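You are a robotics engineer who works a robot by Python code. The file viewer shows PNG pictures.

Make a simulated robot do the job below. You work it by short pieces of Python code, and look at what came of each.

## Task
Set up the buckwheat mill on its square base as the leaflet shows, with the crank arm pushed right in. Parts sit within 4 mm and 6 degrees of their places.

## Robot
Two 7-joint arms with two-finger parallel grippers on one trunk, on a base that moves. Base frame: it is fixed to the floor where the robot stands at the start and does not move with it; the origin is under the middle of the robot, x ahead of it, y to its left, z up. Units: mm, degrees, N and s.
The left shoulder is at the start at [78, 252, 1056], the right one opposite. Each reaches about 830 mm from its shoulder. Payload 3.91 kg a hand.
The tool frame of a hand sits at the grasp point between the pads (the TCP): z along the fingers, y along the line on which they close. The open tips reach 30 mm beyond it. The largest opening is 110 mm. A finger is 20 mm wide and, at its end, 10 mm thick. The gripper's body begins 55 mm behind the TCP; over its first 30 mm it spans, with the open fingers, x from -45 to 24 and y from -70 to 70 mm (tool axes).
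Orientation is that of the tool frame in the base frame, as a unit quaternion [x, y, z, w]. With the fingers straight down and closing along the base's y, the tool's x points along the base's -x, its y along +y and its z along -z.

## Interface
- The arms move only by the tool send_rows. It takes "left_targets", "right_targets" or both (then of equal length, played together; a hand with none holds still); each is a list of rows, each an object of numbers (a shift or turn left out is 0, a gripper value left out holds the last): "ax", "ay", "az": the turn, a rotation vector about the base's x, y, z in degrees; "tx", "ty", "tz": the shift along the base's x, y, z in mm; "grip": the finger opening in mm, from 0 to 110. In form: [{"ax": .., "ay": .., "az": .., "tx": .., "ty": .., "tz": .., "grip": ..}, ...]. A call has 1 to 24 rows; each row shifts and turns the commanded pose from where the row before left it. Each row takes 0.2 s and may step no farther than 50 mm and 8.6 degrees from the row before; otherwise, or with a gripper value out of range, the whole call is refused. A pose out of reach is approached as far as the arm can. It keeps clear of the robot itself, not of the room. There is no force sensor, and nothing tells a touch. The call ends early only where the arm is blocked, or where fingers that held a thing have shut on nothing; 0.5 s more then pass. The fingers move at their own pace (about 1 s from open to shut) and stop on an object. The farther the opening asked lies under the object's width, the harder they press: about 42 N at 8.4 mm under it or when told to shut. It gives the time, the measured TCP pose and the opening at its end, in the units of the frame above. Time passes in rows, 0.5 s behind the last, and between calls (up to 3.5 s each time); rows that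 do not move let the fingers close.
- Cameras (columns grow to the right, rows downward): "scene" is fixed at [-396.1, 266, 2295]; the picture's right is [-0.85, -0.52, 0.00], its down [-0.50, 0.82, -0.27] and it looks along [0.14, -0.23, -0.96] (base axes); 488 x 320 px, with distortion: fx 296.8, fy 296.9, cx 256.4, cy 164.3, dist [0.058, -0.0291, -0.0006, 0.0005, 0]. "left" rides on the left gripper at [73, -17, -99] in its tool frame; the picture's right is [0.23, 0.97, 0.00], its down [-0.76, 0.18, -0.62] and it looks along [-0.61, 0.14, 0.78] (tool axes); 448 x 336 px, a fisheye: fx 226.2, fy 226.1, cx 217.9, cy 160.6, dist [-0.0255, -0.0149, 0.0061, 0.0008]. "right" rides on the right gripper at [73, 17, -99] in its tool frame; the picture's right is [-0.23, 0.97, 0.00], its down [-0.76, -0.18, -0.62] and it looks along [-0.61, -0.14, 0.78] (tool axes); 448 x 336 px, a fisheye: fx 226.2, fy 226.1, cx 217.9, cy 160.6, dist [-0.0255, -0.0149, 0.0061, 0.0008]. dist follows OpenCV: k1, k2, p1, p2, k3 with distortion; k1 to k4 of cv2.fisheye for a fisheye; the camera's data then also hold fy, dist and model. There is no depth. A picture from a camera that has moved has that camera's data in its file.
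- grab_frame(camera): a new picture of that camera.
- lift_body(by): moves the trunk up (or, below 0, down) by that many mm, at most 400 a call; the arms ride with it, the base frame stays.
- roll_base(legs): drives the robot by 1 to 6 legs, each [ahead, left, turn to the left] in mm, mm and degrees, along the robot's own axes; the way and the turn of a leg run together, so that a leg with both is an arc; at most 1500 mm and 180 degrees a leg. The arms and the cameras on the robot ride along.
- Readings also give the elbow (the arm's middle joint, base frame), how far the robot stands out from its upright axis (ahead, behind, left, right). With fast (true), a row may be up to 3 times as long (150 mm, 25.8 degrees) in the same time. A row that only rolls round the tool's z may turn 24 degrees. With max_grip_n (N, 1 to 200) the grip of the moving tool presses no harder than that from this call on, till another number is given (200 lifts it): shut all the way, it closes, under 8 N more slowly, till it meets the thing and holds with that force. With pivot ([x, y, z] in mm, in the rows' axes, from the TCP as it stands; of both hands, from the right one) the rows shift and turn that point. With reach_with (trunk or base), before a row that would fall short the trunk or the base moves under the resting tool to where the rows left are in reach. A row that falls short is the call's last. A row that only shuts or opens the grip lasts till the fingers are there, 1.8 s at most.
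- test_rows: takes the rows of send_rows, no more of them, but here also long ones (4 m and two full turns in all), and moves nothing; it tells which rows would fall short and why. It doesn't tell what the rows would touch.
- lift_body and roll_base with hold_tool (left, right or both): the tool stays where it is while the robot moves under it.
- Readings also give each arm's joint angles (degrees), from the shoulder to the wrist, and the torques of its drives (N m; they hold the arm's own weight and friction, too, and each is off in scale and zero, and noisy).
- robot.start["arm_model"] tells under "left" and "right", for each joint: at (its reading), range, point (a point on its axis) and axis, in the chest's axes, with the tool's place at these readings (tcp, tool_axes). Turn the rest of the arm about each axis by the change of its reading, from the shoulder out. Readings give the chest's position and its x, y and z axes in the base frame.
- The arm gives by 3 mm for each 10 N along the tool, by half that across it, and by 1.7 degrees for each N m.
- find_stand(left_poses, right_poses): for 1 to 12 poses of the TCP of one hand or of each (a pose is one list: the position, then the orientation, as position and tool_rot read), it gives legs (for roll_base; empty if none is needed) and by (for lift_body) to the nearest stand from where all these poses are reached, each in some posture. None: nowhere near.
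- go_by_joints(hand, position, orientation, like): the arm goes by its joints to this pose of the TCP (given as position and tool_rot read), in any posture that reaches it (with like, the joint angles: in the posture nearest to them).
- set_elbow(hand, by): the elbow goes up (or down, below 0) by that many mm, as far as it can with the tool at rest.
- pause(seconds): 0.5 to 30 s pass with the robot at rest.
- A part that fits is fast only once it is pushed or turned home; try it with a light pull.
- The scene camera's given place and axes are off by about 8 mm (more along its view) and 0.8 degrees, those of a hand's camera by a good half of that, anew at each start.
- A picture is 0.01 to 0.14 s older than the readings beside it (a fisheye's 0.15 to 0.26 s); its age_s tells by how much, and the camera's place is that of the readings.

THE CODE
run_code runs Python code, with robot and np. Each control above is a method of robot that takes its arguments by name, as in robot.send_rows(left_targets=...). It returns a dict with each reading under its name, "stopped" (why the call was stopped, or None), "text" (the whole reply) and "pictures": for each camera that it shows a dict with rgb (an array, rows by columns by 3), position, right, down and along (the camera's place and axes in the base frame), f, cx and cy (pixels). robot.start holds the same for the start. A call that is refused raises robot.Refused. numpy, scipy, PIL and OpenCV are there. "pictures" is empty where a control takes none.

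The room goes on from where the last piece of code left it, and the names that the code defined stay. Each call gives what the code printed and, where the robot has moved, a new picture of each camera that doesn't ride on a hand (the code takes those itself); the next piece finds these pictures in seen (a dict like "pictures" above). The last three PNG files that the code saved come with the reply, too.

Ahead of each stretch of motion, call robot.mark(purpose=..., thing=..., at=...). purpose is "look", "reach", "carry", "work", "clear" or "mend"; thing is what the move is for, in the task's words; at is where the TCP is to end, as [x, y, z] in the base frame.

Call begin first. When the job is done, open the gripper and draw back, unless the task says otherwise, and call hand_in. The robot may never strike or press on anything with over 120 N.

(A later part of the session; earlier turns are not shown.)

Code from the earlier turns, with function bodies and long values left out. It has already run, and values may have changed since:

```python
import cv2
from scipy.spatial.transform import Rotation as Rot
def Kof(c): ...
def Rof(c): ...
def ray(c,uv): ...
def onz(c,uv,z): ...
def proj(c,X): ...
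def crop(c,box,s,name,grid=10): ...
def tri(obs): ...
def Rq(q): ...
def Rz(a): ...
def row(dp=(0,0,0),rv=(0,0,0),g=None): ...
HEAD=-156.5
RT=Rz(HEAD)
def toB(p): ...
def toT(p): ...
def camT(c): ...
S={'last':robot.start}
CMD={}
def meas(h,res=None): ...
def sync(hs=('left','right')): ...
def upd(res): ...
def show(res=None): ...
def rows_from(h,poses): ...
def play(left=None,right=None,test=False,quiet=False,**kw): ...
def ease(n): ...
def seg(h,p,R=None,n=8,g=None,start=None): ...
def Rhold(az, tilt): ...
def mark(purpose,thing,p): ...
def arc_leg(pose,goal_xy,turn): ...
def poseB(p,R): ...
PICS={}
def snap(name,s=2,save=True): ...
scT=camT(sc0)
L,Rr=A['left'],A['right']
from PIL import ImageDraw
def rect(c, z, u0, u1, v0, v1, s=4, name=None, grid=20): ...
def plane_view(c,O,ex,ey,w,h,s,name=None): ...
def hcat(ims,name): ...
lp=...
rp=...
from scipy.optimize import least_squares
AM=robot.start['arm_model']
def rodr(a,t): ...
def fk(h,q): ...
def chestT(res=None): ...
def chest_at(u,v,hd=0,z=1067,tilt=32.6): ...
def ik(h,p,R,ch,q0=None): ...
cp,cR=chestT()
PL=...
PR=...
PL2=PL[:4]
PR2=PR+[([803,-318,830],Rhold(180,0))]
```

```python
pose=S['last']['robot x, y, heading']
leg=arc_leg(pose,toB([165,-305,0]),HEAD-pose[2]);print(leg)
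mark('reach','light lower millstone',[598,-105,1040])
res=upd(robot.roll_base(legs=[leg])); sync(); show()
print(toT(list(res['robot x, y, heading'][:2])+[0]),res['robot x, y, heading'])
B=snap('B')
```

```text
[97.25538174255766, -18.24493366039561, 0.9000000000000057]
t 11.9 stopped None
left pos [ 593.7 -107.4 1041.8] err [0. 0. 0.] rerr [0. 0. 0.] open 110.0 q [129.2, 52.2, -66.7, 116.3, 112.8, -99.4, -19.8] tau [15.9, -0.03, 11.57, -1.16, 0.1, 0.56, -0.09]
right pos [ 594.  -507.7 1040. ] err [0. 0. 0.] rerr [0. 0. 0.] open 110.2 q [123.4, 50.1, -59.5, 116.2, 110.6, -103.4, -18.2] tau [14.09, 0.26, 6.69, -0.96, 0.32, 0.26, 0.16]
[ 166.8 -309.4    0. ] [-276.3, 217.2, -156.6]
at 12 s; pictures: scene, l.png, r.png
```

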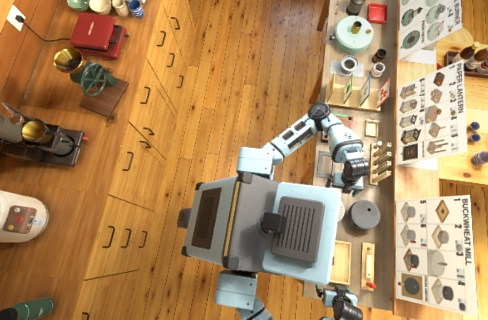

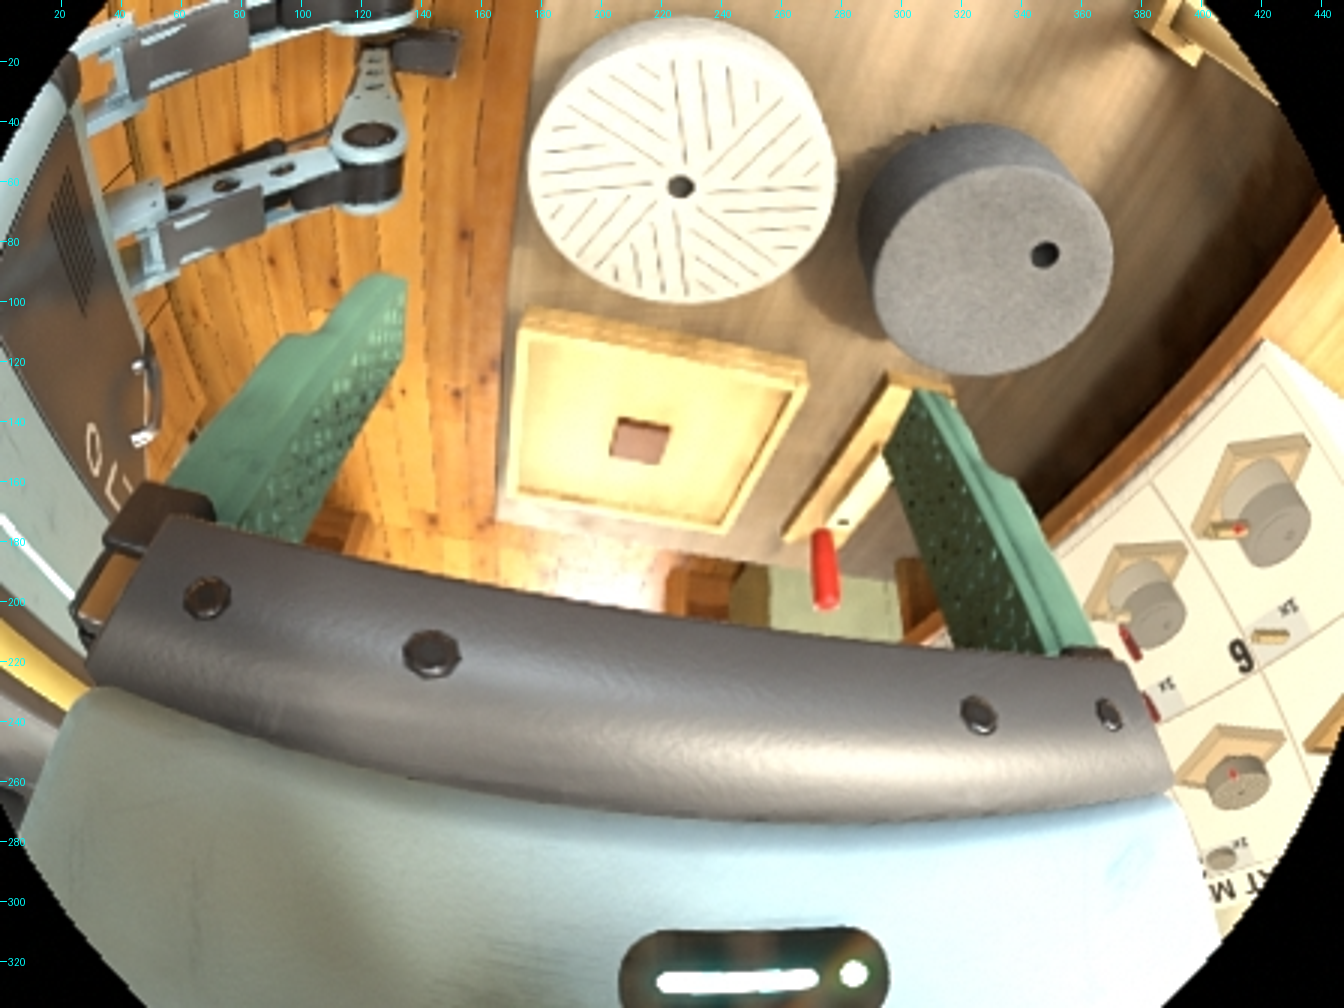

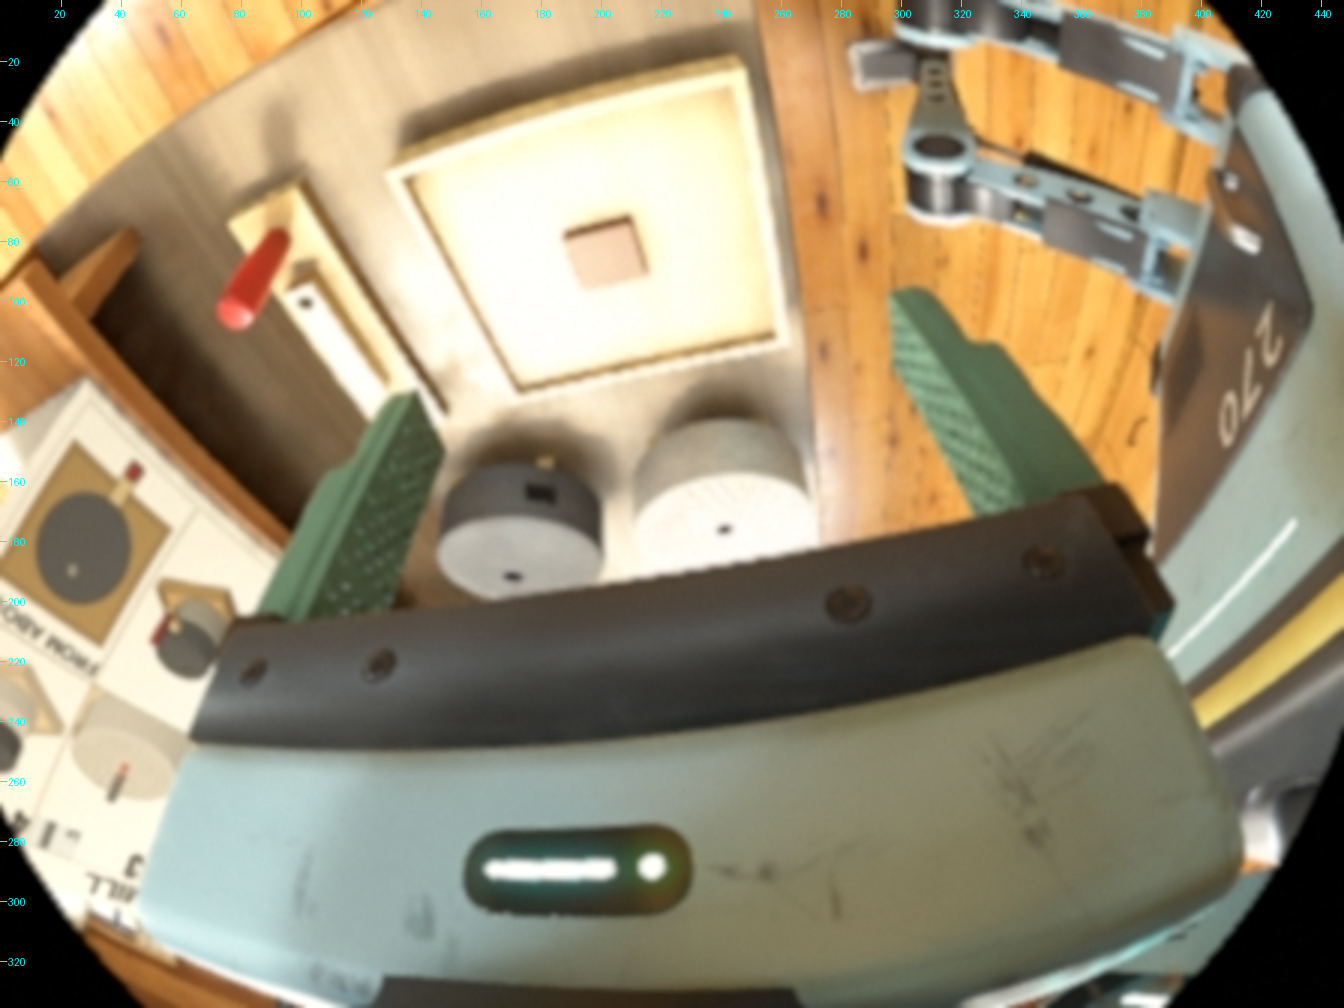

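```python
from scipy.ndimage import map_coordinates, gaussian_filter1d
def ortho(M):
    U,_,Vt=np.linalg.svd(np.array(M,float));return U@Vt
MN={'left':(np.array([73.,-17,-99]),ortho([[0.2272,-0.7616,-0.6069],[0.9738,0.1777,0.1416],[0,-0.6232,0.7821]])),
    'right':(np.array([73.,17,-99]),ortho([[-0.2272,-0.7616,-0.6069],[0.9738,-0.1777,-0.1416],[0,-0.6232,0.7821]]))}
PAR={};PRI={}
def par(n,val,sig):
    val=np.atleast_1d(np.array(val,float)); PAR[n]=val.copy(); PRI[n]=(val.copy(),np.ones_like(val)*np.array(sig,float))
par('m_left',np.zeros(6),[4,4,6,.6,.6,.6]);par('m_right',np.zeros(6),[4,4,6,.6,.6,.6]);par('m_scene',np.zeros(6),[8,8,16,.9,.9,.9])
PICS['S']={'scene':scT}
def rv2m(v):
    t=np.linalg.norm(v); return np.eye(3) if t<1e-12 else rodr(v/t,np.radians(t))
TOOL0={}
def tool0(pic,h):
    if (pic,h) not in TOOL0:
        c=PICS[pic][h];p,R=meas(h,PICS[pic]['res'])
        R2=ortho(Rof(c))@MN[h][1].T; Rm=ortho(R.as_matrix()+R2); p2=c['position']-Rm@MN[h][0]
        TOOL0[pic,h]=((p+p2)/2,Rm); par('d_%s_%s'%(pic,h),np.zeros(6),[.6,.6,.6,.1,.1,.1])
    return TOOL0[pic,h]
def tool(pic,h,P=None):
    p,Rm=tool0(pic,h);P=PAR if P is None else P; d=P['d_%s_%s'%(pic,h)]; return p+d[:3],rv2m(d[3:])@Rm
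def cam(pic,h,P=None):
    c=dict(PICS[pic][h])
    if h=='scene': pos,Rc=c['position'],ortho(Rof(c))
    else:
        p,Rm=tool(pic,h,P); pos=p+Rm@MN[h][0];Rc=Rm@MN[h][1]
    P=PAR if P is None else P
    m=P['m_'+h]; pos=pos+Rc@m[:3]; Rc=Rc@rv2m(m[3:])
    c['position']=pos;c['right'],c['down'],c['along']=Rc.T; return c
OBS={}
def addpt(key,pic,h,fn,uv,sig=.5):
    if h!='scene': tool0(pic,h)
    OBS[key,pic,h]=dict(fn=fn,uv=np.array(uv,float).reshape(-1,2),n=None,sig=sig,bias=None)
def free(name,obs,sig=.6):
    X,_=tri([(cam(p,h),uv) for p,h,uv in obs]); par(name,X,100)
    for p,h,uv in obs: addpt(name,p,h,lambda P,name=name:P[name],uv,sig)
class Rec(dict):
    def __getitem__(s,k): s.used.add(k); return dict.__getitem__(s,k)
def resid(k,o,P):
    e=proj(cam(k[1],k[2],P),o['fn'](P))-o['uv']
    if o['n'] is not None:
        e=(e*o['n']).sum(1)
        if o['bias']: e=e+P[o['bias']][0]
    return e.ravel()/o['sig']
COV={}
def solve(iters=6,verbose=True):
    deps={}
    for k,o in OBS.items():
        r=Rec(PAR);r.used=set();resid(k,o,r);deps[k]=sorted(r.used)
    names=sorted(set(sum(deps.values(),[])));off={};n=0
    for a in names: off[a]=n;n+=len(PAR[a])
    for it in range(iters):
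        H=np.zeros((n,n));g=np.zeros(n)
        for a in names:
            i=np.arange(off[a],off[a]+len(PAR[a]));H[i,i]+=1/PRI[a][1]**2;g[i]+=(PAR[a]-PRI[a][0])/PRI[a][1]**2
        for k,o in OBS.items():
            r=resid(k,o,PAR);J=[];ix=[]
            for a in deps[k]:
                for j in range(len(PAR[a])):
                    PAR[a][j]+=1e-3;J.append((resid(k,o,PAR)-r)/1e-3);PAR[a][j]-=1e-3;ix.append(off[a]+j)
            J=np.array(J).T;w=1/(1+(r/2)**2) if it>1 else 1/np.maximum(1,abs(r)/2)
            H[np.ix_(ix,ix)]+=J.T@(J*w[:,None]);g[ix]+=J.T@(w*r)
        C=np.linalg.inv(H);dx=-C@g
        for a in names: PAR[a]+=dx[off[a]:off[a]+len(PAR[a])]
    for a in names: COV[a]=np.sqrt(np.diag(C)[off[a]:off[a]+len(PAR[a])])
    if verbose:
        for k,o in OBS.items():
            r=resid(k,o,PAR)*o['sig'];rms=np.sqrt((r**2).mean())
            if rms>(.7 if verbose is True else verbose): print('  big',k,round(rms,2))
def pp(*names):
    for a in names: print(a,np.round(PAR[a],2).tolist(),'+-',np.round(COV.get(a,0),2).tolist())
def circ(name,ang,dz=0):
    a=np.radians(np.array(ang,float))
    return lambda P:np.c_[P[name][0]+P[name][3]*np.cos(a),P[name][1]+P[name][3]*np.sin(a),np.full(len(a),P[name][2]-(P[dz][0] if dz else 0))]
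def sq(name,loc,hz):   # loc: unit-square coords; hz: parameter [half,z]
    loc=np.array(loc,float).reshape(-1,2)
    def f(P):
        u,v,y=P[name];c,s=np.cos(np.radians(y)),np.sin(np.radians(y));q=loc*P[hz][0]
        return np.c_[u+c*q[:,0]-s*q[:,1],v+s*q[:,0]+c*q[:,1],np.full(len(q),P[hz][1])]
    return f
def intool(pic,h,pts):
    pts=np.array(pts,float)
    def f(P):
        p,Rm=tool(pic,h,P);return p+pts@Rm.T
    return f
FT=[[x,y,30] for y in (-55,55) for x in (10,-10)]
addpt('fing','A','left',intool('A','left',FT),[(135.6,92.7),(133.8,119.5),(304.3,128.5),(293.2,151)],.5)
addpt('fing','A','right',intool('A','right',FT),[(138.2,129),(148.2,150),(295.3,96.3),(296.5,121.5)],.5)
par('white',[605,-156,838,70],50);par('dark',[780,-153,840,70],50);par('tray',[618,-400,0],50);par('rim',[97,785],50);par('boss',[20,778],50)
for p,h,uv in [('A','left',(286.3,84)),('A','right',(201.5,180.3)),('S','scene',(329.8,208.5)),('B','left',(226.6,61.7)),('B','right',(241.2,176))]:
    addpt('whole',p,h,lambda P:P['white'][:3],uv,.4)
free('feed',[('A','left',(382,105.4)),('A','right',(139,195)),('S','scene',(368.6,209.1)),('B','left',(347.8,84.6)),('B','right',(170.7,191.8))],.4)
free('crankhole',[('A','right',(65.3,113.4)),('S','scene',(368.4,274.1)),('B','left',(280.7,173.5)),('B','right',(101.3,100.4))],.5)
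free('pintop',[('A','left',(337.3,157.3)),('A','right',(95.3,152.3)),('S','scene',(369.7,247.8))],.7)
free('tabcorner',[('A','left',(198.7,179.7)),('B','left',(165.3,173)),('S','scene',(302.6,296))],1)
free('lf1',[('A','left',(399,216.5)),('A','right',(61,228)),('S','scene',(413,241.5)),('B','left',(376.3,214))],.8)
free('lf2',[('A','left',(404.4,234.8)),('A','right',(50,241.7)),('S','scene',(423.3,244.5))],.8)
free('lf3',[('A','right',(18.3,165)),('B','right',(44.5,156.7)),('S','scene',(399.2,283.2))],.8)
CN={'FL':(-1,1),'FR':(-1,-1),'BR':(1,-1),'BL':(1,1)}
for p,h,dd in [('A','left',{'FL':(221.5,122),'FR':(207,174.5),'BR':(274,184.5)}),('A','right',{'FL':(213,120.5),'FR':(181,32),'BR':(80,75)}),('S','scene',{'FL':(311.6,236.4),'FR':(307.7,278.3),'BR':(349,284.5),'BL':(350.8,242.2)}),('B','left',{'FL':(172.3,108.5),'FR':(168.5,165),'BR':(242,177.7),'BL':(269.5,126.5)}),('B','right',{'FL':(262.5,116),'FR':(248.5,22),'BR':(129,57.7),'BL':(171,134)})]:
    addpt('trayc',p,h,sq('tray',[CN[k] for k in dd],'rim'),list(dd.values()),1.2)
solve(8)
pp('m_left','m_right','m_scene','white','feed','tray','rim','crankhole','pintop','tabcorner','lf1','lf2','lf3')
```

```text
big ('trayc', 'B', 'right') 0.72
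m_left [-1.71, 0.82, 8.18, -0.53, 0.05, -0.05] +- [0.78, 0.72, 0.48, 0.28, 0.26, 0.19]
m_right [1.11, 2.3, -3.25, -0.3, -0.03, -0.01] +- [0.77, 0.72, 0.54, 0.26, 0.23, 0.18]
m_scene [2.43, 0.36, 15.31, -0.17, 0.7, -0.74] +- [7.37, 7.28, 7.88, 0.29, 0.3, 0.31]
white [604.01, -161.61, 841.28, 70.0] +- [1.03, 1.33, 1.73, 50.0]
feed [790.5, -134.98, 837.78] +- [1.82, 1.35, 1.93]
tray [631.66, -393.88, 0.63] +- [1.38, 1.51, 0.33]
rim [94.33, 801.77] +- [0.59, 1.95]
crankhole [812.16, -430.86, 808.43] +- [2.16, 1.54, 2.17]
pintop [810.57, -311.8, 819.0] +- [2.44, 1.89, 2.39]
tabcorner [527.31, -574.12, 772.07] +- [2.69, 5.21, 5.07]
lf1 [923.29, -267.91, 981.46] +- [2.48, 1.73, 1.81]
lf2 [945.26, -277.6, 1021.05] +- [2.76, 1.92, 2.07]
lf3 [895.85, -442.96, 926.47] +- [4.56, 2.39, 2.99]
at 12 s; pictures: none, as the robot has not moved
```

```python
def gmask(h,g=110):
    m=np.zeros((336,448),np.uint8)
    body={'left':[(0,260),(22,200),(33,178),(48,158),(72,163),(73,173),(140,189),(220,205),(300,215),(375,214),(392,265),(448,330),(448,336),(0,336)],
          'right':[(0,336),(40,290),(60,245),(77,204),(150,199),(220,188),(300,175),(350,164),(373,158),(393,200),(420,280),(448,336)]}[h]
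    cv2.fillPoly(m,[np.int32(body)],1)
    c=cam('A',h);p,Rm=tool('A',h)
    for s in (-1,1):
        for th,z0,z1 in ((10,0,30),(19,-55,8)):
            pts=np.array([[x,s*(g/2+y),z] for x in (-10,10) for y in (0,th) for z in (z0,z1)])
            cv2.fillConvexPoly(m,cv2.convexHull(np.int32(proj(c,p+pts@Rm.T).round())),1)
    yy,xx=np.mgrid[:336,:448];m[np.hypot(xx-217.9,yy-160.6)>240]=1
    return cv2.dilate(m,np.ones((7,7),np.uint8))
def addedge(key,pic,h,mk,ts,w=3,sig=.5,bias=True,thr=4,pol=None,keep=None):
    ts=np.array(ts,float);c=cam(pic,h);a=proj(c,mk(ts)(PAR));b=proj(c,mk(ts+1e-3)(PAR));t=b-a;t/=np.linalg.norm(t,axis=1,keepdims=True);n=np.c_[t[:,1],-t[:,0]]
    img=c['rgb'].astype(float);Hh,W=img.shape[:2];m=gmask(h,PICS[pic]['res'][h+'_opening']) if h!='scene' else np.zeros((Hh,W))
    s=np.arange(-w-1,w+1.01,.1);ok=[];uv=[]
    for i in range(len(ts)):
        x,y=a[i]
        if not(3<x<W-4 and 3<y<Hh-4) or m[int(round(y)),int(round(x))] or (keep and not keep(x,y)): continue
        q=a[i]+s[:,None]*n[i];pr=np.array([map_coordinates(img[...,k],[q[:,1],q[:,0]],order=1,mode='nearest') for k in range(3)])
        d=gaussian_filter1d(pr,6,axis=1,order=1,mode='nearest')*10
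        gr=np.linalg.norm(d,axis=0) if pol is None else np.array(pol,float)@d
        j=10+np.argmax(gr[10:-10])
        if j<=10 or j>=len(s)-11 or gr[j]<thr: continue
        ok.append(i);uv.append(q[j])
    if len(ok)<2: OBS.pop((key,pic,h),None);print('no edge',key,pic,h);return
    bn=None
    if bias:
        bn='b_%s_%s_%s'%(bias if isinstance(bias,str) else key,pic,h);par(bn,0,.3)
    OBS[key,pic,h]=dict(fn=mk(ts[ok]),uv=np.array(uv),n=n[ok],sig=sig,bias=bn)
def overlay(pic,h,box=None,s=3,name=None,extra=()):
    c=cam(pic,h);box=box or (0,0,c['rgb'].shape[1],c['rgb'].shape[0]);im=crop(c,box,s,None,20 if s<5 else 10);d=ImageDraw.Draw(im)
    T=lambda q:(np.array(q)-box[:2]+.5)*s
    for k,o in OBS.items():
        if k[1:]==(pic,h):
            for x,y in T(o['uv']): d.ellipse([x-1.5,y-1.5,x+1.5,y+1.5],fill='lime')
            for x,y in T(proj(c,o['fn'](PAR))): d.ellipse([x-1,y-1,x+1,y+1],fill='red')
    for X in extra:
        q=T(proj(c,X))
        if len(q)>1: d.line([tuple(x) for x in q],fill='magenta')
        else: x,y=q[0];d.line([(x-5,y),(x+5,y)],fill='magenta');d.line([(x,y-5),(x,y+5)],fill='magenta')
    if name: im.save(name)
    return im
def side(name,k,hz):
    a=[(1,-1),(1,1),(-1,1),(-1,-1),(1,-1)];p,q=np.array(a[k]),np.array(a[k+1])   # 0 back,1 left,2 front,3 right
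    return lambda t:sq(name,p+(q-p)*np.array(t)[:,None],hz)
ALL=[('A','left'),('A','right'),('B','left'),('B','right'),('S','scene')]
PAR['dark'][:]=[777,-161,838,70]
par('wh',50,20);par('dh',55,20);par('rimbot',[95,772],30)
for rep in range(2):
    for p,h in ALL:
        addedge('wtop',p,h,lambda t:circ('white',t),np.arange(0,360,10))
        addedge('dtop',p,h,lambda t:circ('dark',t),np.arange(0,360,10))
    solve(4,rep==1)
pp('m_left','m_right','m_scene','white','dark','feed','tray','rim')
ex=[circ('white',np.arange(0,361,5),'wh')(PAR),circ('dark',np.arange(0,361,5),'dh')(PAR),sq('tray',[(1,-1),(1,1),(-1,1),(-1,-1),(1,-1)],'rim')(PAR)]
overlay('B','left',(160,0,400,200),6,'l.png',ex);overlay('B','right',(60,10,290,210),6,'r.png',ex);
```

```text
big ('trayc', 'B', 'right') 0.71
  big ('dtop', 'A', 'right') 0.73
m_left [-1.48, 0.81, 8.15, -0.55, -0.01, -0.15] +- [0.58, 0.5, 0.47, 0.19, 0.2, 0.15]
m_right [1.29, 2.56, -3.23, -0.2, -0.06, -0.12] +- [0.61, 0.57, 0.52, 0.19, 0.18, 0.16]
m_scene [0.38, 0.35, 8.81, -0.13, 0.67, -0.82] +- [7.05, 7.05, 6.43, 0.28, 0.29, 0.24]
white [603.83, -161.26, 840.33, 69.63] +- [0.71, 0.84, 1.11, 0.35]
dark [773.23, -158.75, 841.1, 69.34] +- [1.1, 0.94, 1.21, 0.42]
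feed [790.38, -134.97, 837.31] +- [1.35, 1.06, 1.46]
tray [631.7, -394.26, 0.72] +- [1.13, 1.18, 0.32]
rim [94.37, 801.6] +- [0.56, 1.55]
at 12 s; pictures: l.png, r.png
```

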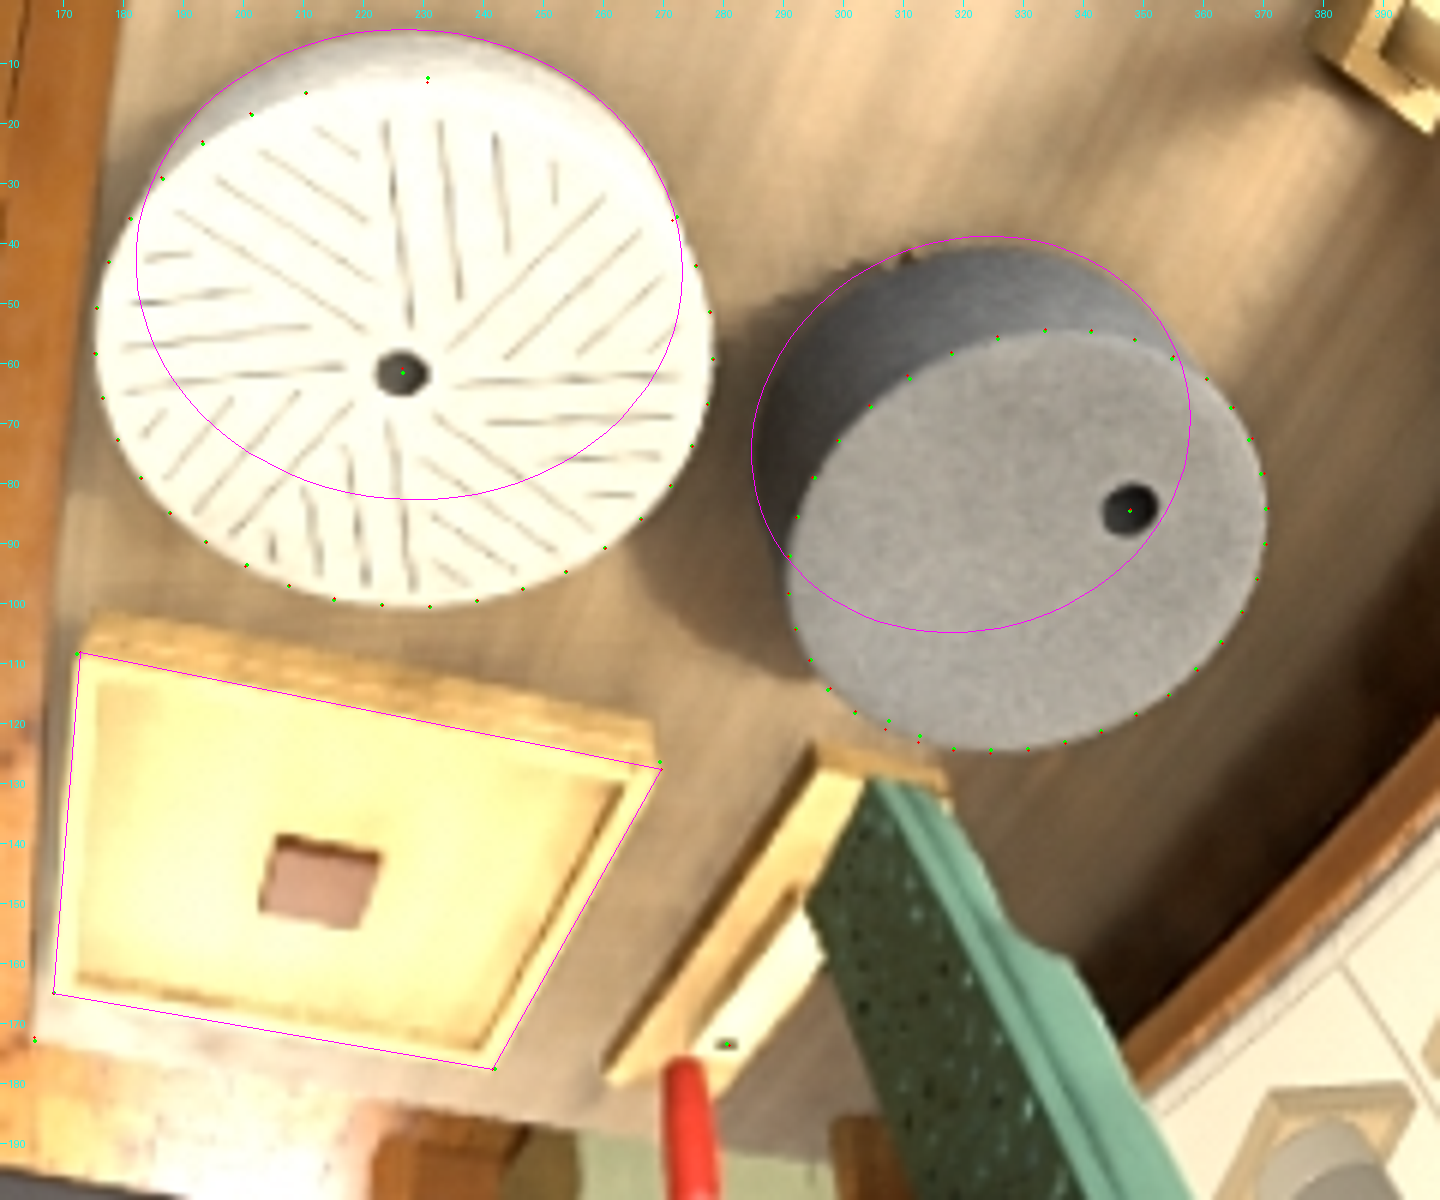

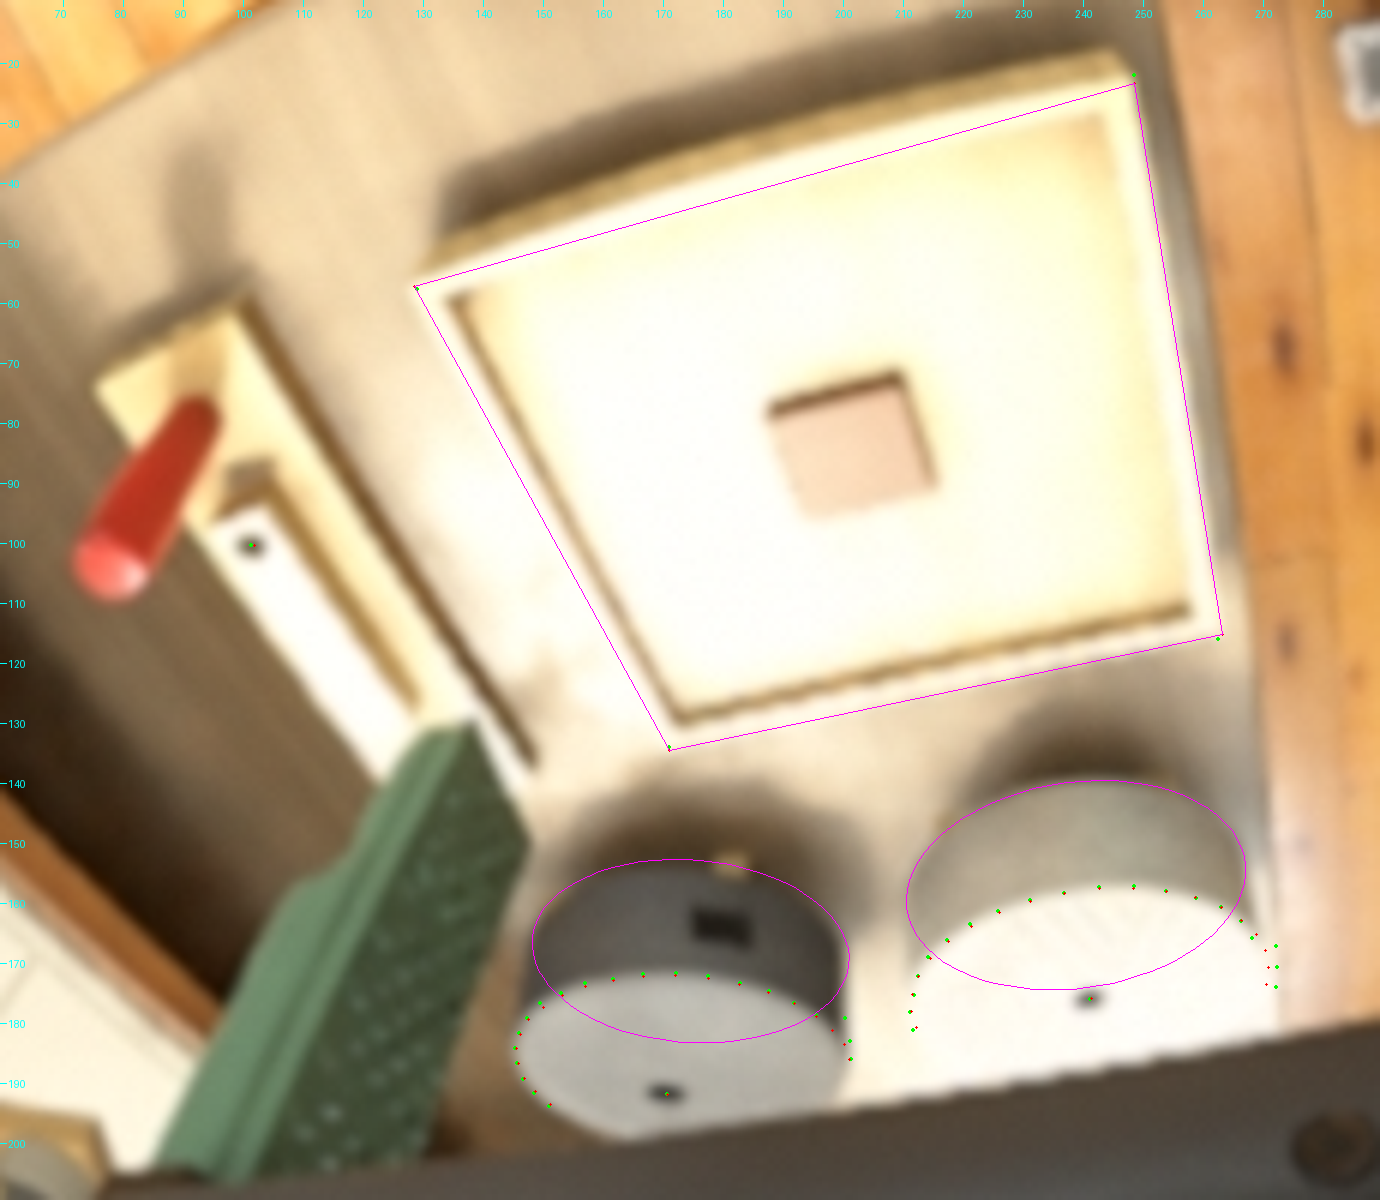

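```python
PAR['dh'][:]=50
for p,h in ALL[:4]:
    rg=np.arange(60,150,8) if h=='left' else np.arange(-140,-50,8)
    addedge('wbot',p,h,lambda t:circ('white',t,'wh'),rg,bias='wtop')
    addedge('dbot',p,h,lambda t:circ('dark',t,'dh'),rg+(20 if h=='left' else -20),bias='dtop')
addpt('bossc','B','left',sq('tray',[CN[k] for k in ('FL','FR','BR','BL')],'boss'),[(204.8,141),(202.2,151.5),(219.2,154.6),(223.3,144.2)],.6)
addpt('bossc','B','right',sq('tray',[CN[k] for k in ('FL','FR','BR','BL')],'boss'),[(215.3,91.2),(209.3,73.5),(187,79.3),(194.3,96.7)],.8)
par('bossbot',[20,785],[1,30])
addpt('bossb','B','left',sq('tray',[CN[k] for k in ('FL','BL')],'bossbot'),[(205.3,138.1),(223.2,141.4)],.6)
addpt('bossb','B','right',sq('tray',[CN[k] for k in ('FR','BR')],'bossbot'),[(210,70.5),(187,76.6)],.8)
addpt('rimb','B','left',sq('tray',[CN[k] for k in ('FL','BL')],'rimbot'),[(174.8,101.4),(267.8,119.7)],.6)
addpt('rimb','B','right',sq('tray',[CN[k] for k in ('FR','BR')],'rimbot'),[(245.3,17.3),(131.5,51.5)],.8)
for p,h in ALL:
    for k in range(4): addedge('rim%d'%k,p,h,lambda t:side('tray',k,'rim')(t),np.linspace(.08,.92,9),w=2,bias='rim')
free('shelfc',[('B','right',(10.5,85.5)),('S','scene',(393.5,314.5))],1)
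solve(5)
pp('m_left','m_right','white','dark','wh','dh','tray','rim','rimbot','boss','bossbot','shelfc','lf3','crankhole','pintop')
# shelf front edge as a line along v
for z in (900,905,910,915):
    print(z,onz(cam('S','scene'),[(393.3,200),(392.8,280)],z)[:,0],onz(cam('B','left'),[(400,128),(352,176)],z)[:,0],onz(cam('B','right'),[(60,141),(90,172)],z)[:,0])
c=cam('B','left')
for a,b in [((223.7,19.7),(227.8,54)),((260.3,31.7),(233.8,57.3)),((272.3,62.2),(235.2,63.8)),((258.3,88.2),(231.7,68.5)),((228.2,98),(224.2,69.5)),((191.3,85),(218.3,66.3)),((180.3,64.8),(217,60.5)),((188.7,34.7),(220.7,55))]:
    X=onz(c,[a,b],PAR['white'][2])[:,:2]-PAR['white'][:2];d=X[0]-X[1];print(np.degrees(np.arctan2(d[1],d[0])).round(1),np.degrees(np.arctan2(X[0,1],X[0,0])).round(1))
crop(B['left'],(330,100,448,310),6,'l.png');crop(B['right'],(0,60,130,300),5,'r.png');
```

```text
no edge rim0 A left
no edge rim0 A right
no edge rim3 B left
no edge rim0 B right
  big ('trayc', 'A', 'left') 0.75
  big ('trayc', 'A', 'right') 0.92
  big ('trayc', 'B', 'left') 0.78
  big ('trayc', 'B', 'right') 0.9
  big ('wtop', 'B', 'right') 0.76
  big ('dbot', 'A', 'left') 1.3
  big ('dbot', 'A', 'right') 1.2
  big ('dbot', 'B', 'left') 0.83
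  big ('wbot', 'B', 'right') 0.73
  big ('dbot', 'B', 'right') 0.91
  big ('rim3', 'A', 'left') 1.22
  big ('rim0', 'S', 'scene') 0.81
m_left [-1.81, 0.55, 8.22, -0.65, 0.16, -0.33] +- [0.47, 0.42, 0.47, 0.15, 0.14, 0.13]
m_right [1.34, 2.58, -3.37, -0.2, -0.08, -0.08] +- [0.54, 0.53, 0.52, 0.17, 0.15, 0.14]
white [604.06, -161.59, 840.36, 69.62] +- [0.6, 0.74, 0.97, 0.33]
dark [773.52, -158.15, 840.8, 69.33] +- [0.9, 0.82, 1.06, 0.4]
wh [49.65] +- [0.44]
dh [50.39] +- [0.48]
tray [632.13, -395.29, 0.83] +- [0.71, 0.78, 0.15]
rim [94.95, 802.26] +- [0.34, 0.98]
rimbot [94.39, 778.48] +- [0.54, 1.5]
boss [19.29, 799.55] +- [0.39, 1.24]
bossbot [19.87, 792.15] +- [0.52, 1.53]
shelfc [894.56, -572.83, 884.33] +- [6.59, 2.05, 5.67]
lf3 [896.82, -442.64, 926.31] +- [4.14, 2.2, 2.76]
crankhole [813.24, -430.68, 807.62] +- [1.44, 1.14, 1.52]
pintop [811.68, -311.44, 818.34] +- [1.92, 1.54, 1.93]
900 [877.9 882.5] [882.9 885. ] [866.2 868.2]
905 [875.7 880.2] [875.7 877.8] [859.6 861.6]
910 [873.4 878. ] [868.5 870.5] [853.  854.9]
915 [871.2 875.7] [861.3 863.3] [846.5 848.3]
110.1 107.5
65.5 62.3
21.2 16.5
-24.6 -28.7
-69.0 -73.3
-127.1 -127.5
-158.9 -161.0
156.4 153.8
at 12 s; pictures: l.png, r.png
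```

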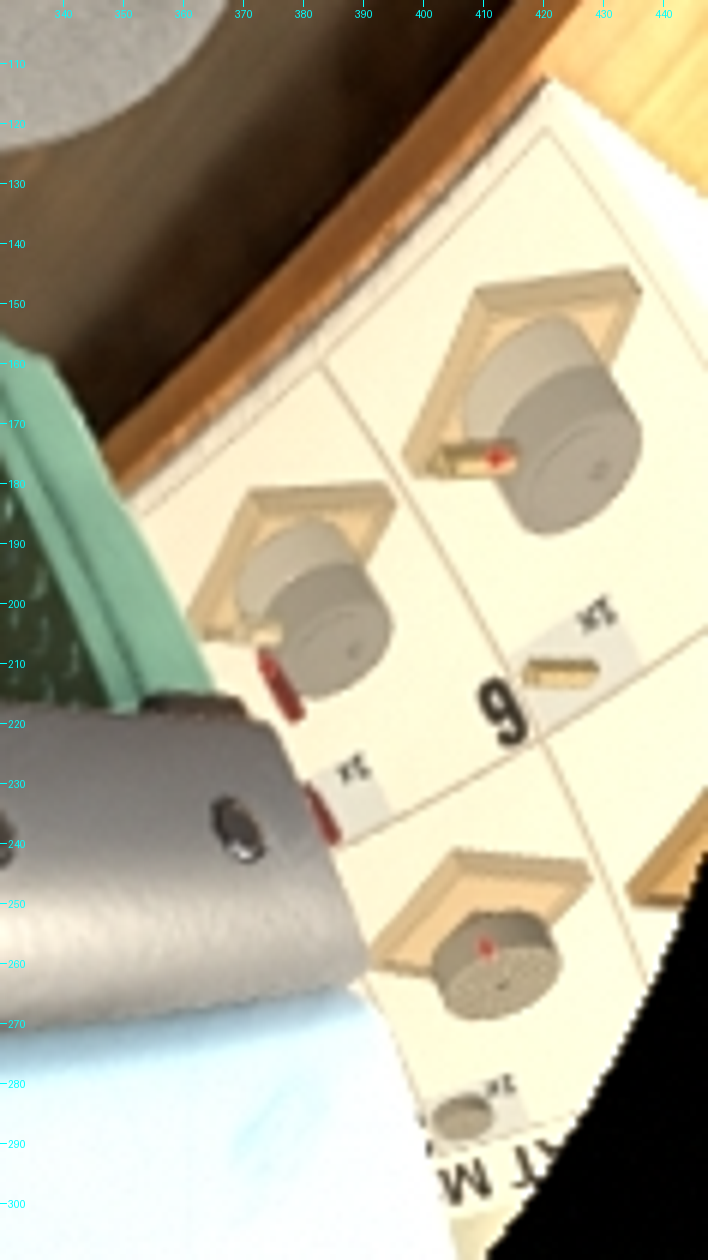

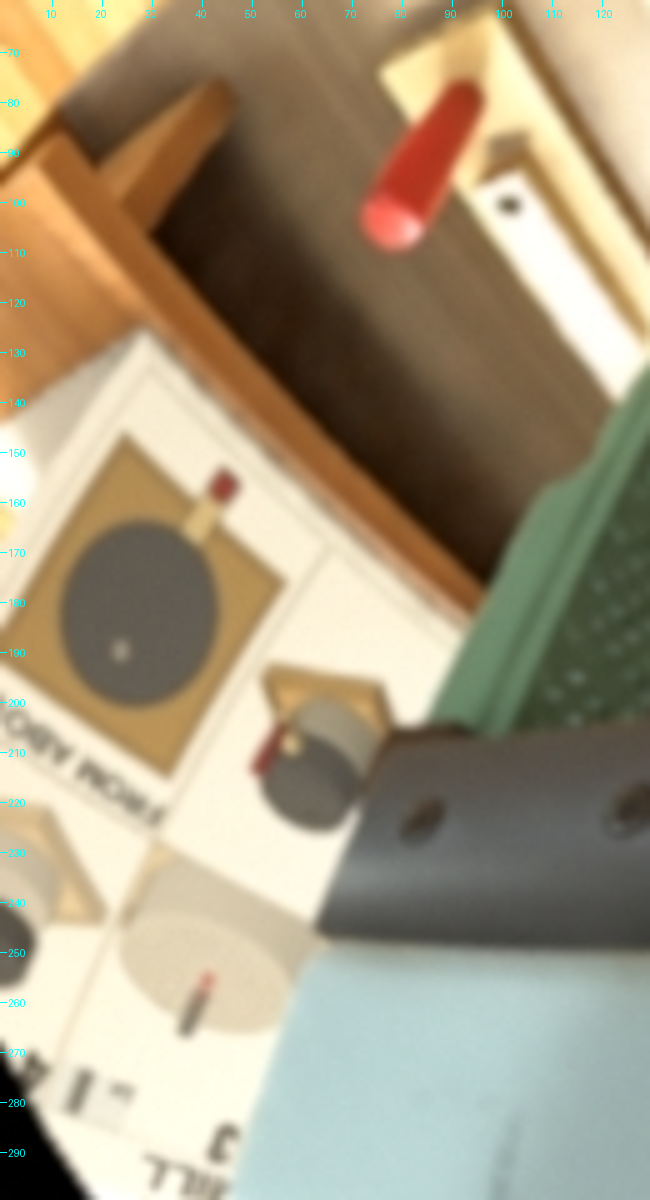

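```python
TILT=15
def hold(c,ztip,yaw,rad,g=None,tilt=None):
    # poses of both hands: inner tip corners at radial offset rad from centre c, at height ztip
    out={}
    for h,az in (('left',90+yaw),('right',-90+yaw)):
        R=Rhold(az,TILT if tilt is None else tilt);o=np.array([np.cos(np.radians(az)),np.sin(np.radians(az)),0])
        out[h]=(np.array([c[0],c[1],ztip])+o*rad-R.apply([-10,0,30]),R,g)
    return out
def bez(h,ctrl,R=None,n=10,g=None,start=None,rfrac=1.0):
    p0,R0=(CMD[h] if start is None else start)[:2];R=R0 if R is None else R;rv=(R*R0.inv()).as_rotvec();out=[]
    for s in ease(n):
        q=np.array([p0]+list(ctrl),float)
        while len(q)>1:q=q[:-1]*(1-s)+q[1:]*s
        out.append((q[0],Rot.from_rotvec(rv*min(1,s/rfrac))*R0,g))
    return out
H0=hold(PAR['white'],865,0,52)
Lp=seg('left',H0['left'][0],H0['left'][1],11)
Rp=bez('right',[H0['right'][0]+[0,-30,70],H0['right'][0]],H0['right'][1],11)
t=play(Lp,Rp,test=True)
if 'every row' in t['text']:
    mark('reach','light lower millstone',hold(PAR['white'],817,0,49)['left'][0])
    play(Lp,Rp); C=snap('C')
```

```text
every row is in reach
t 14.6 stopped None
left pos [604.5 -92.1 890.7] err [ 0.5  0.1 -0.7] rerr [ 0.2 -0.1  0.1] open 110.0 q [112.1, 58.7, -74.4, 122.3, 95.6, -85.3, -26.8] tau [14.76, 1.74, 12.3, 0.67, 0.05, 0.61, -0.1]
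right pos [ 603.4 -229.2  891.5] err [-0.7  1.8  0.1] rerr [-0.1 -0.  -0. ] open 110.2 q [114.9, 8.5, -78.8, 99.9, 84.2, -86.4, 0.0] tau [16.56, -0.42, 7.86, 1.36, 0.14, 0.42, 0.17]
at 15 s; pictures: scene, l.png, r.png
```

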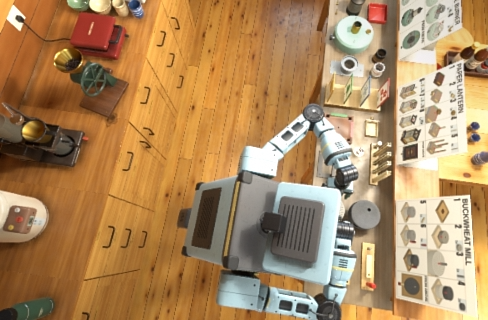

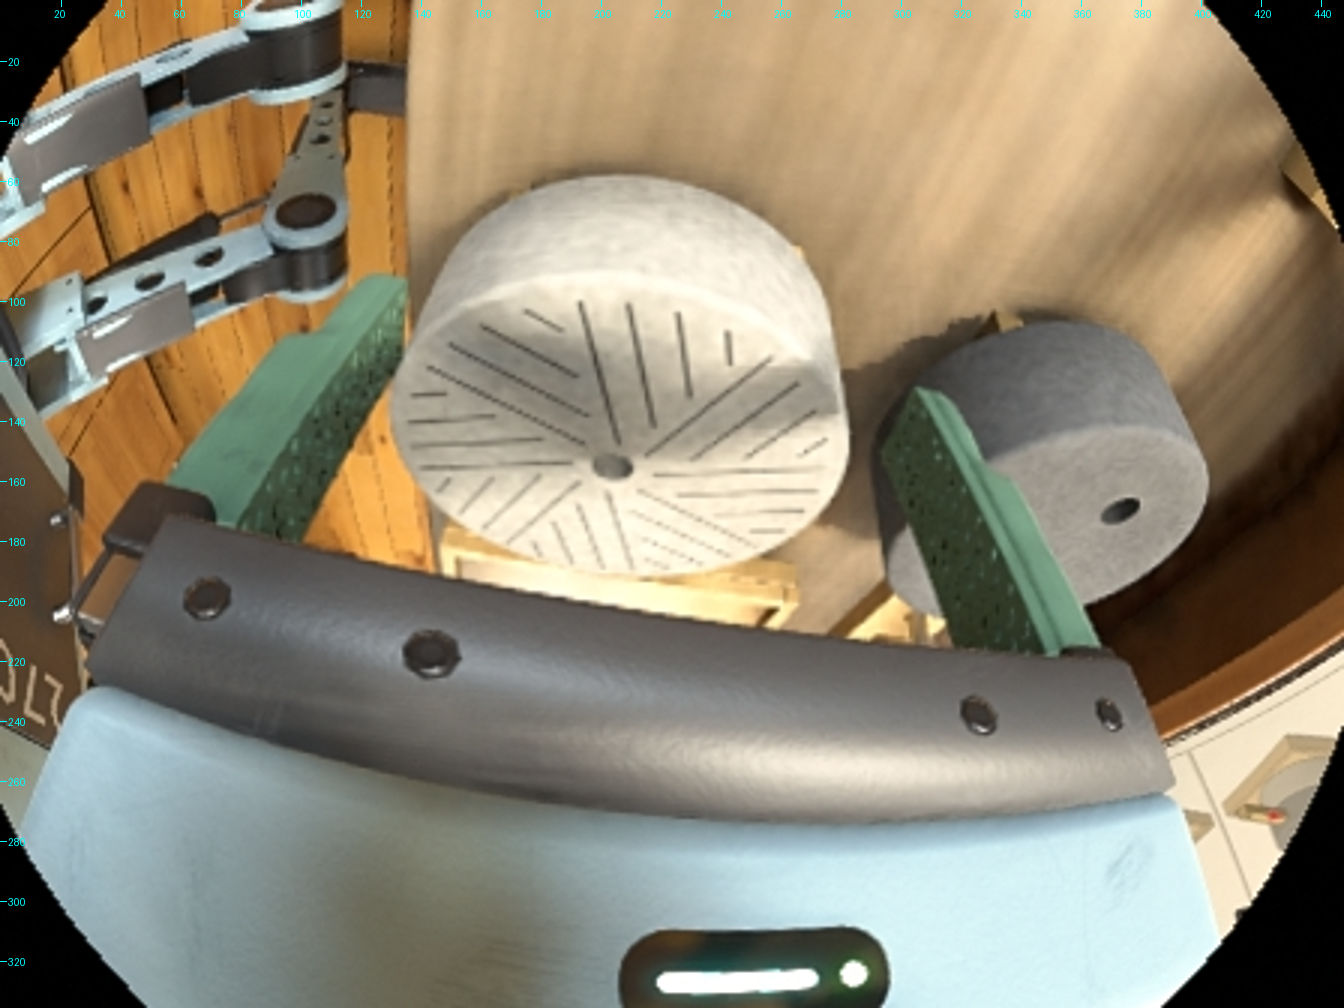

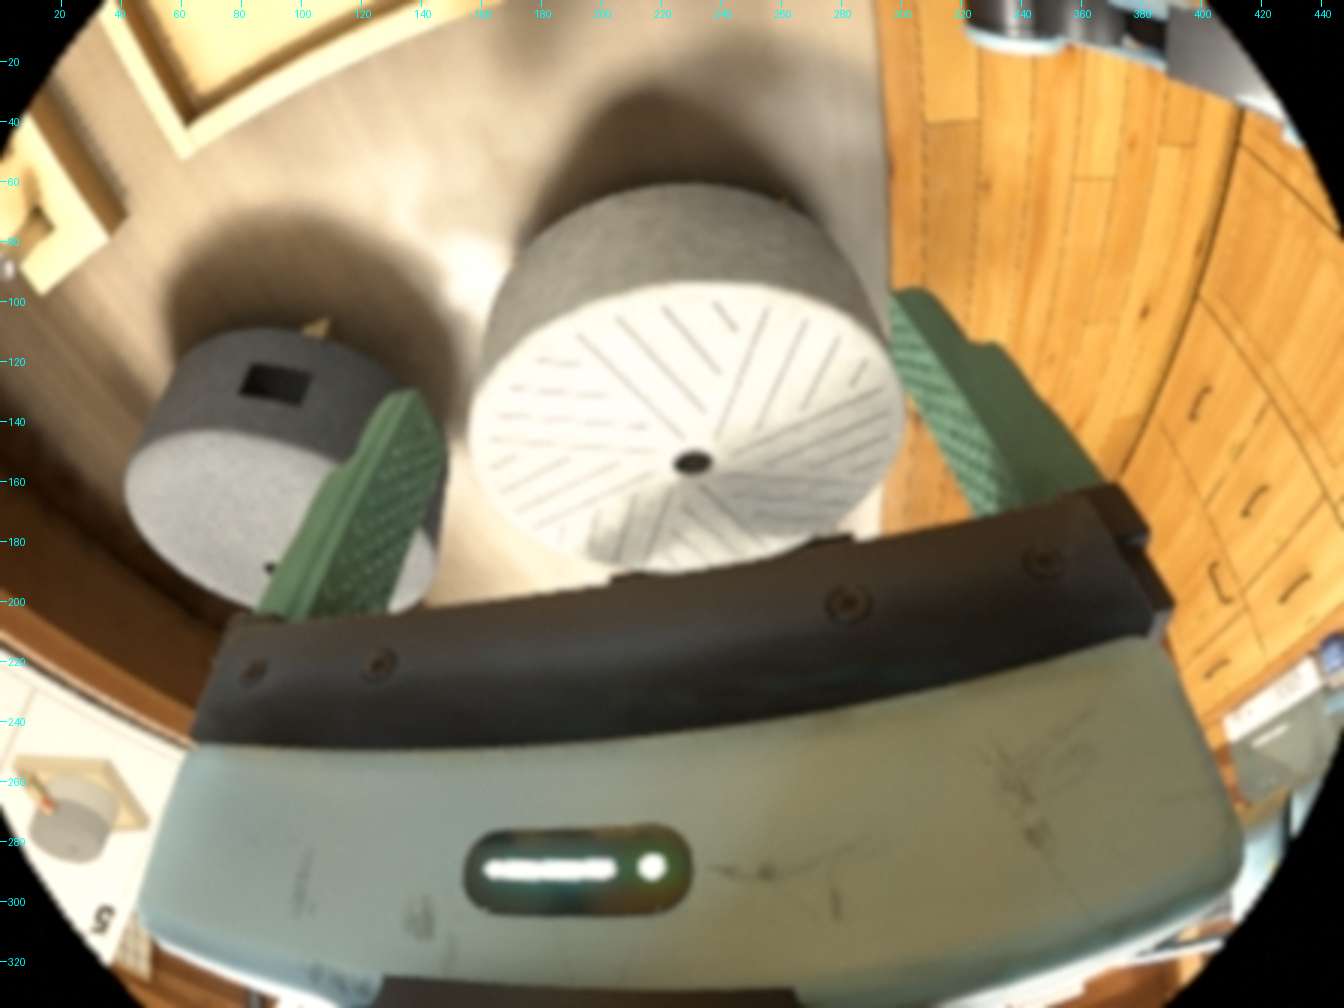

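```python
addpt('whole','C','left',lambda P:P['white'][:3],(203.7,155),.4);addpt('whole','C','right',lambda P:P['white'][:3],(230.6,153.8),.4)
addpt('feed','C','left',lambda P:P['feed'],(373,169.8),.4)
addpt('trayc','C','right',sq('tray',[CN['BL']],'rim'),(61,52.5),1)
addpt('pintop','C','right',lambda P:P['pintop'],(2,89.5),1)
for rep in range(2):
    for h in ('left','right'):
        addedge('wtop','C',h,lambda t:circ('white',t),np.arange(0,360,10))
        addedge('dtop','C',h,lambda t:circ('dark',t),np.arange(0,360,10))
        rg=np.arange(45,140,8) if h=='left' else np.arange(-135,-40,8)
        addedge('wbot','C',h,lambda t:circ('white',t,'wh'),rg,bias='wtop')
        addedge('dbot','C',h,lambda t:circ('dark',t,'dh'),rg+(40 if h=='left' else -40),bias='dtop')
    solve(4,1.0 if rep else False)
pp('m_left','m_right','white','dark','feed','wh','dh','tray','rim','rimbot','boss','bossbot','d_C_left','d_C_right','pintop')
ex=[circ('white',np.arange(0,361,5),'wh')(PAR),circ('dark',np.arange(0,361,5),'dh')(PAR)]
overlay('C','left',(120,40,420,220),5,'l.png');overlay('C','right',(20,40,320,220),5,'r.png');crop(C['right'],(65,100,125,150),16,'crop.png',5);
```

```text
big ('dbot', 'A', 'left') 1.39
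  big ('dbot', 'A', 'right') 1.25
  big ('rim3', 'A', 'left') 1.25
m_left [-1.69, 1.07, 8.02, -0.47, 0.12, -0.33] +- [0.41, 0.34, 0.45, 0.11, 0.12, 0.1]
m_right [0.98, 2.05, -3.15, -0.37, 0.02, -0.0] +- [0.42, 0.38, 0.47, 0.11, 0.12, 0.12]
white [603.68, -161.18, 840.96, 69.29] +- [0.38, 0.46, 0.51, 0.21]
dark [773.14, -158.17, 840.99, 69.12] +- [0.6, 0.57, 0.6, 0.28]
feed [790.01, -134.22, 837.55] +- [0.84, 0.7, 0.8]
wh [49.38] +- [0.3]
dh [49.65] +- [0.28]
tray [631.51, -394.72, 0.8] +- [0.53, 0.53, 0.14]
rim [94.77, 802.38] +- [0.29, 0.65]
rimbot [94.26, 778.63] +- [0.52, 1.33]
boss [19.27, 799.66] +- [0.39, 0.98]
bossbot [19.86, 792.27] +- [0.52, 1.33]
d_C_left [-0.36, 0.74, 0.31, 0.12, 0.08, 0.05] +- [0.38, 0.45, 0.43, 0.09, 0.08, 0.08]
d_C_right [0.67, -0.03, -0.21, 0.03, -0.04, 0.02] +- [0.37, 0.47, 0.46, 0.09, 0.08, 0.09]
pintop [810.6, -310.35, 818.31] +- [1.78, 1.12, 1.52]
at 15 s; pictures: l.png, r.png, crop.png
```

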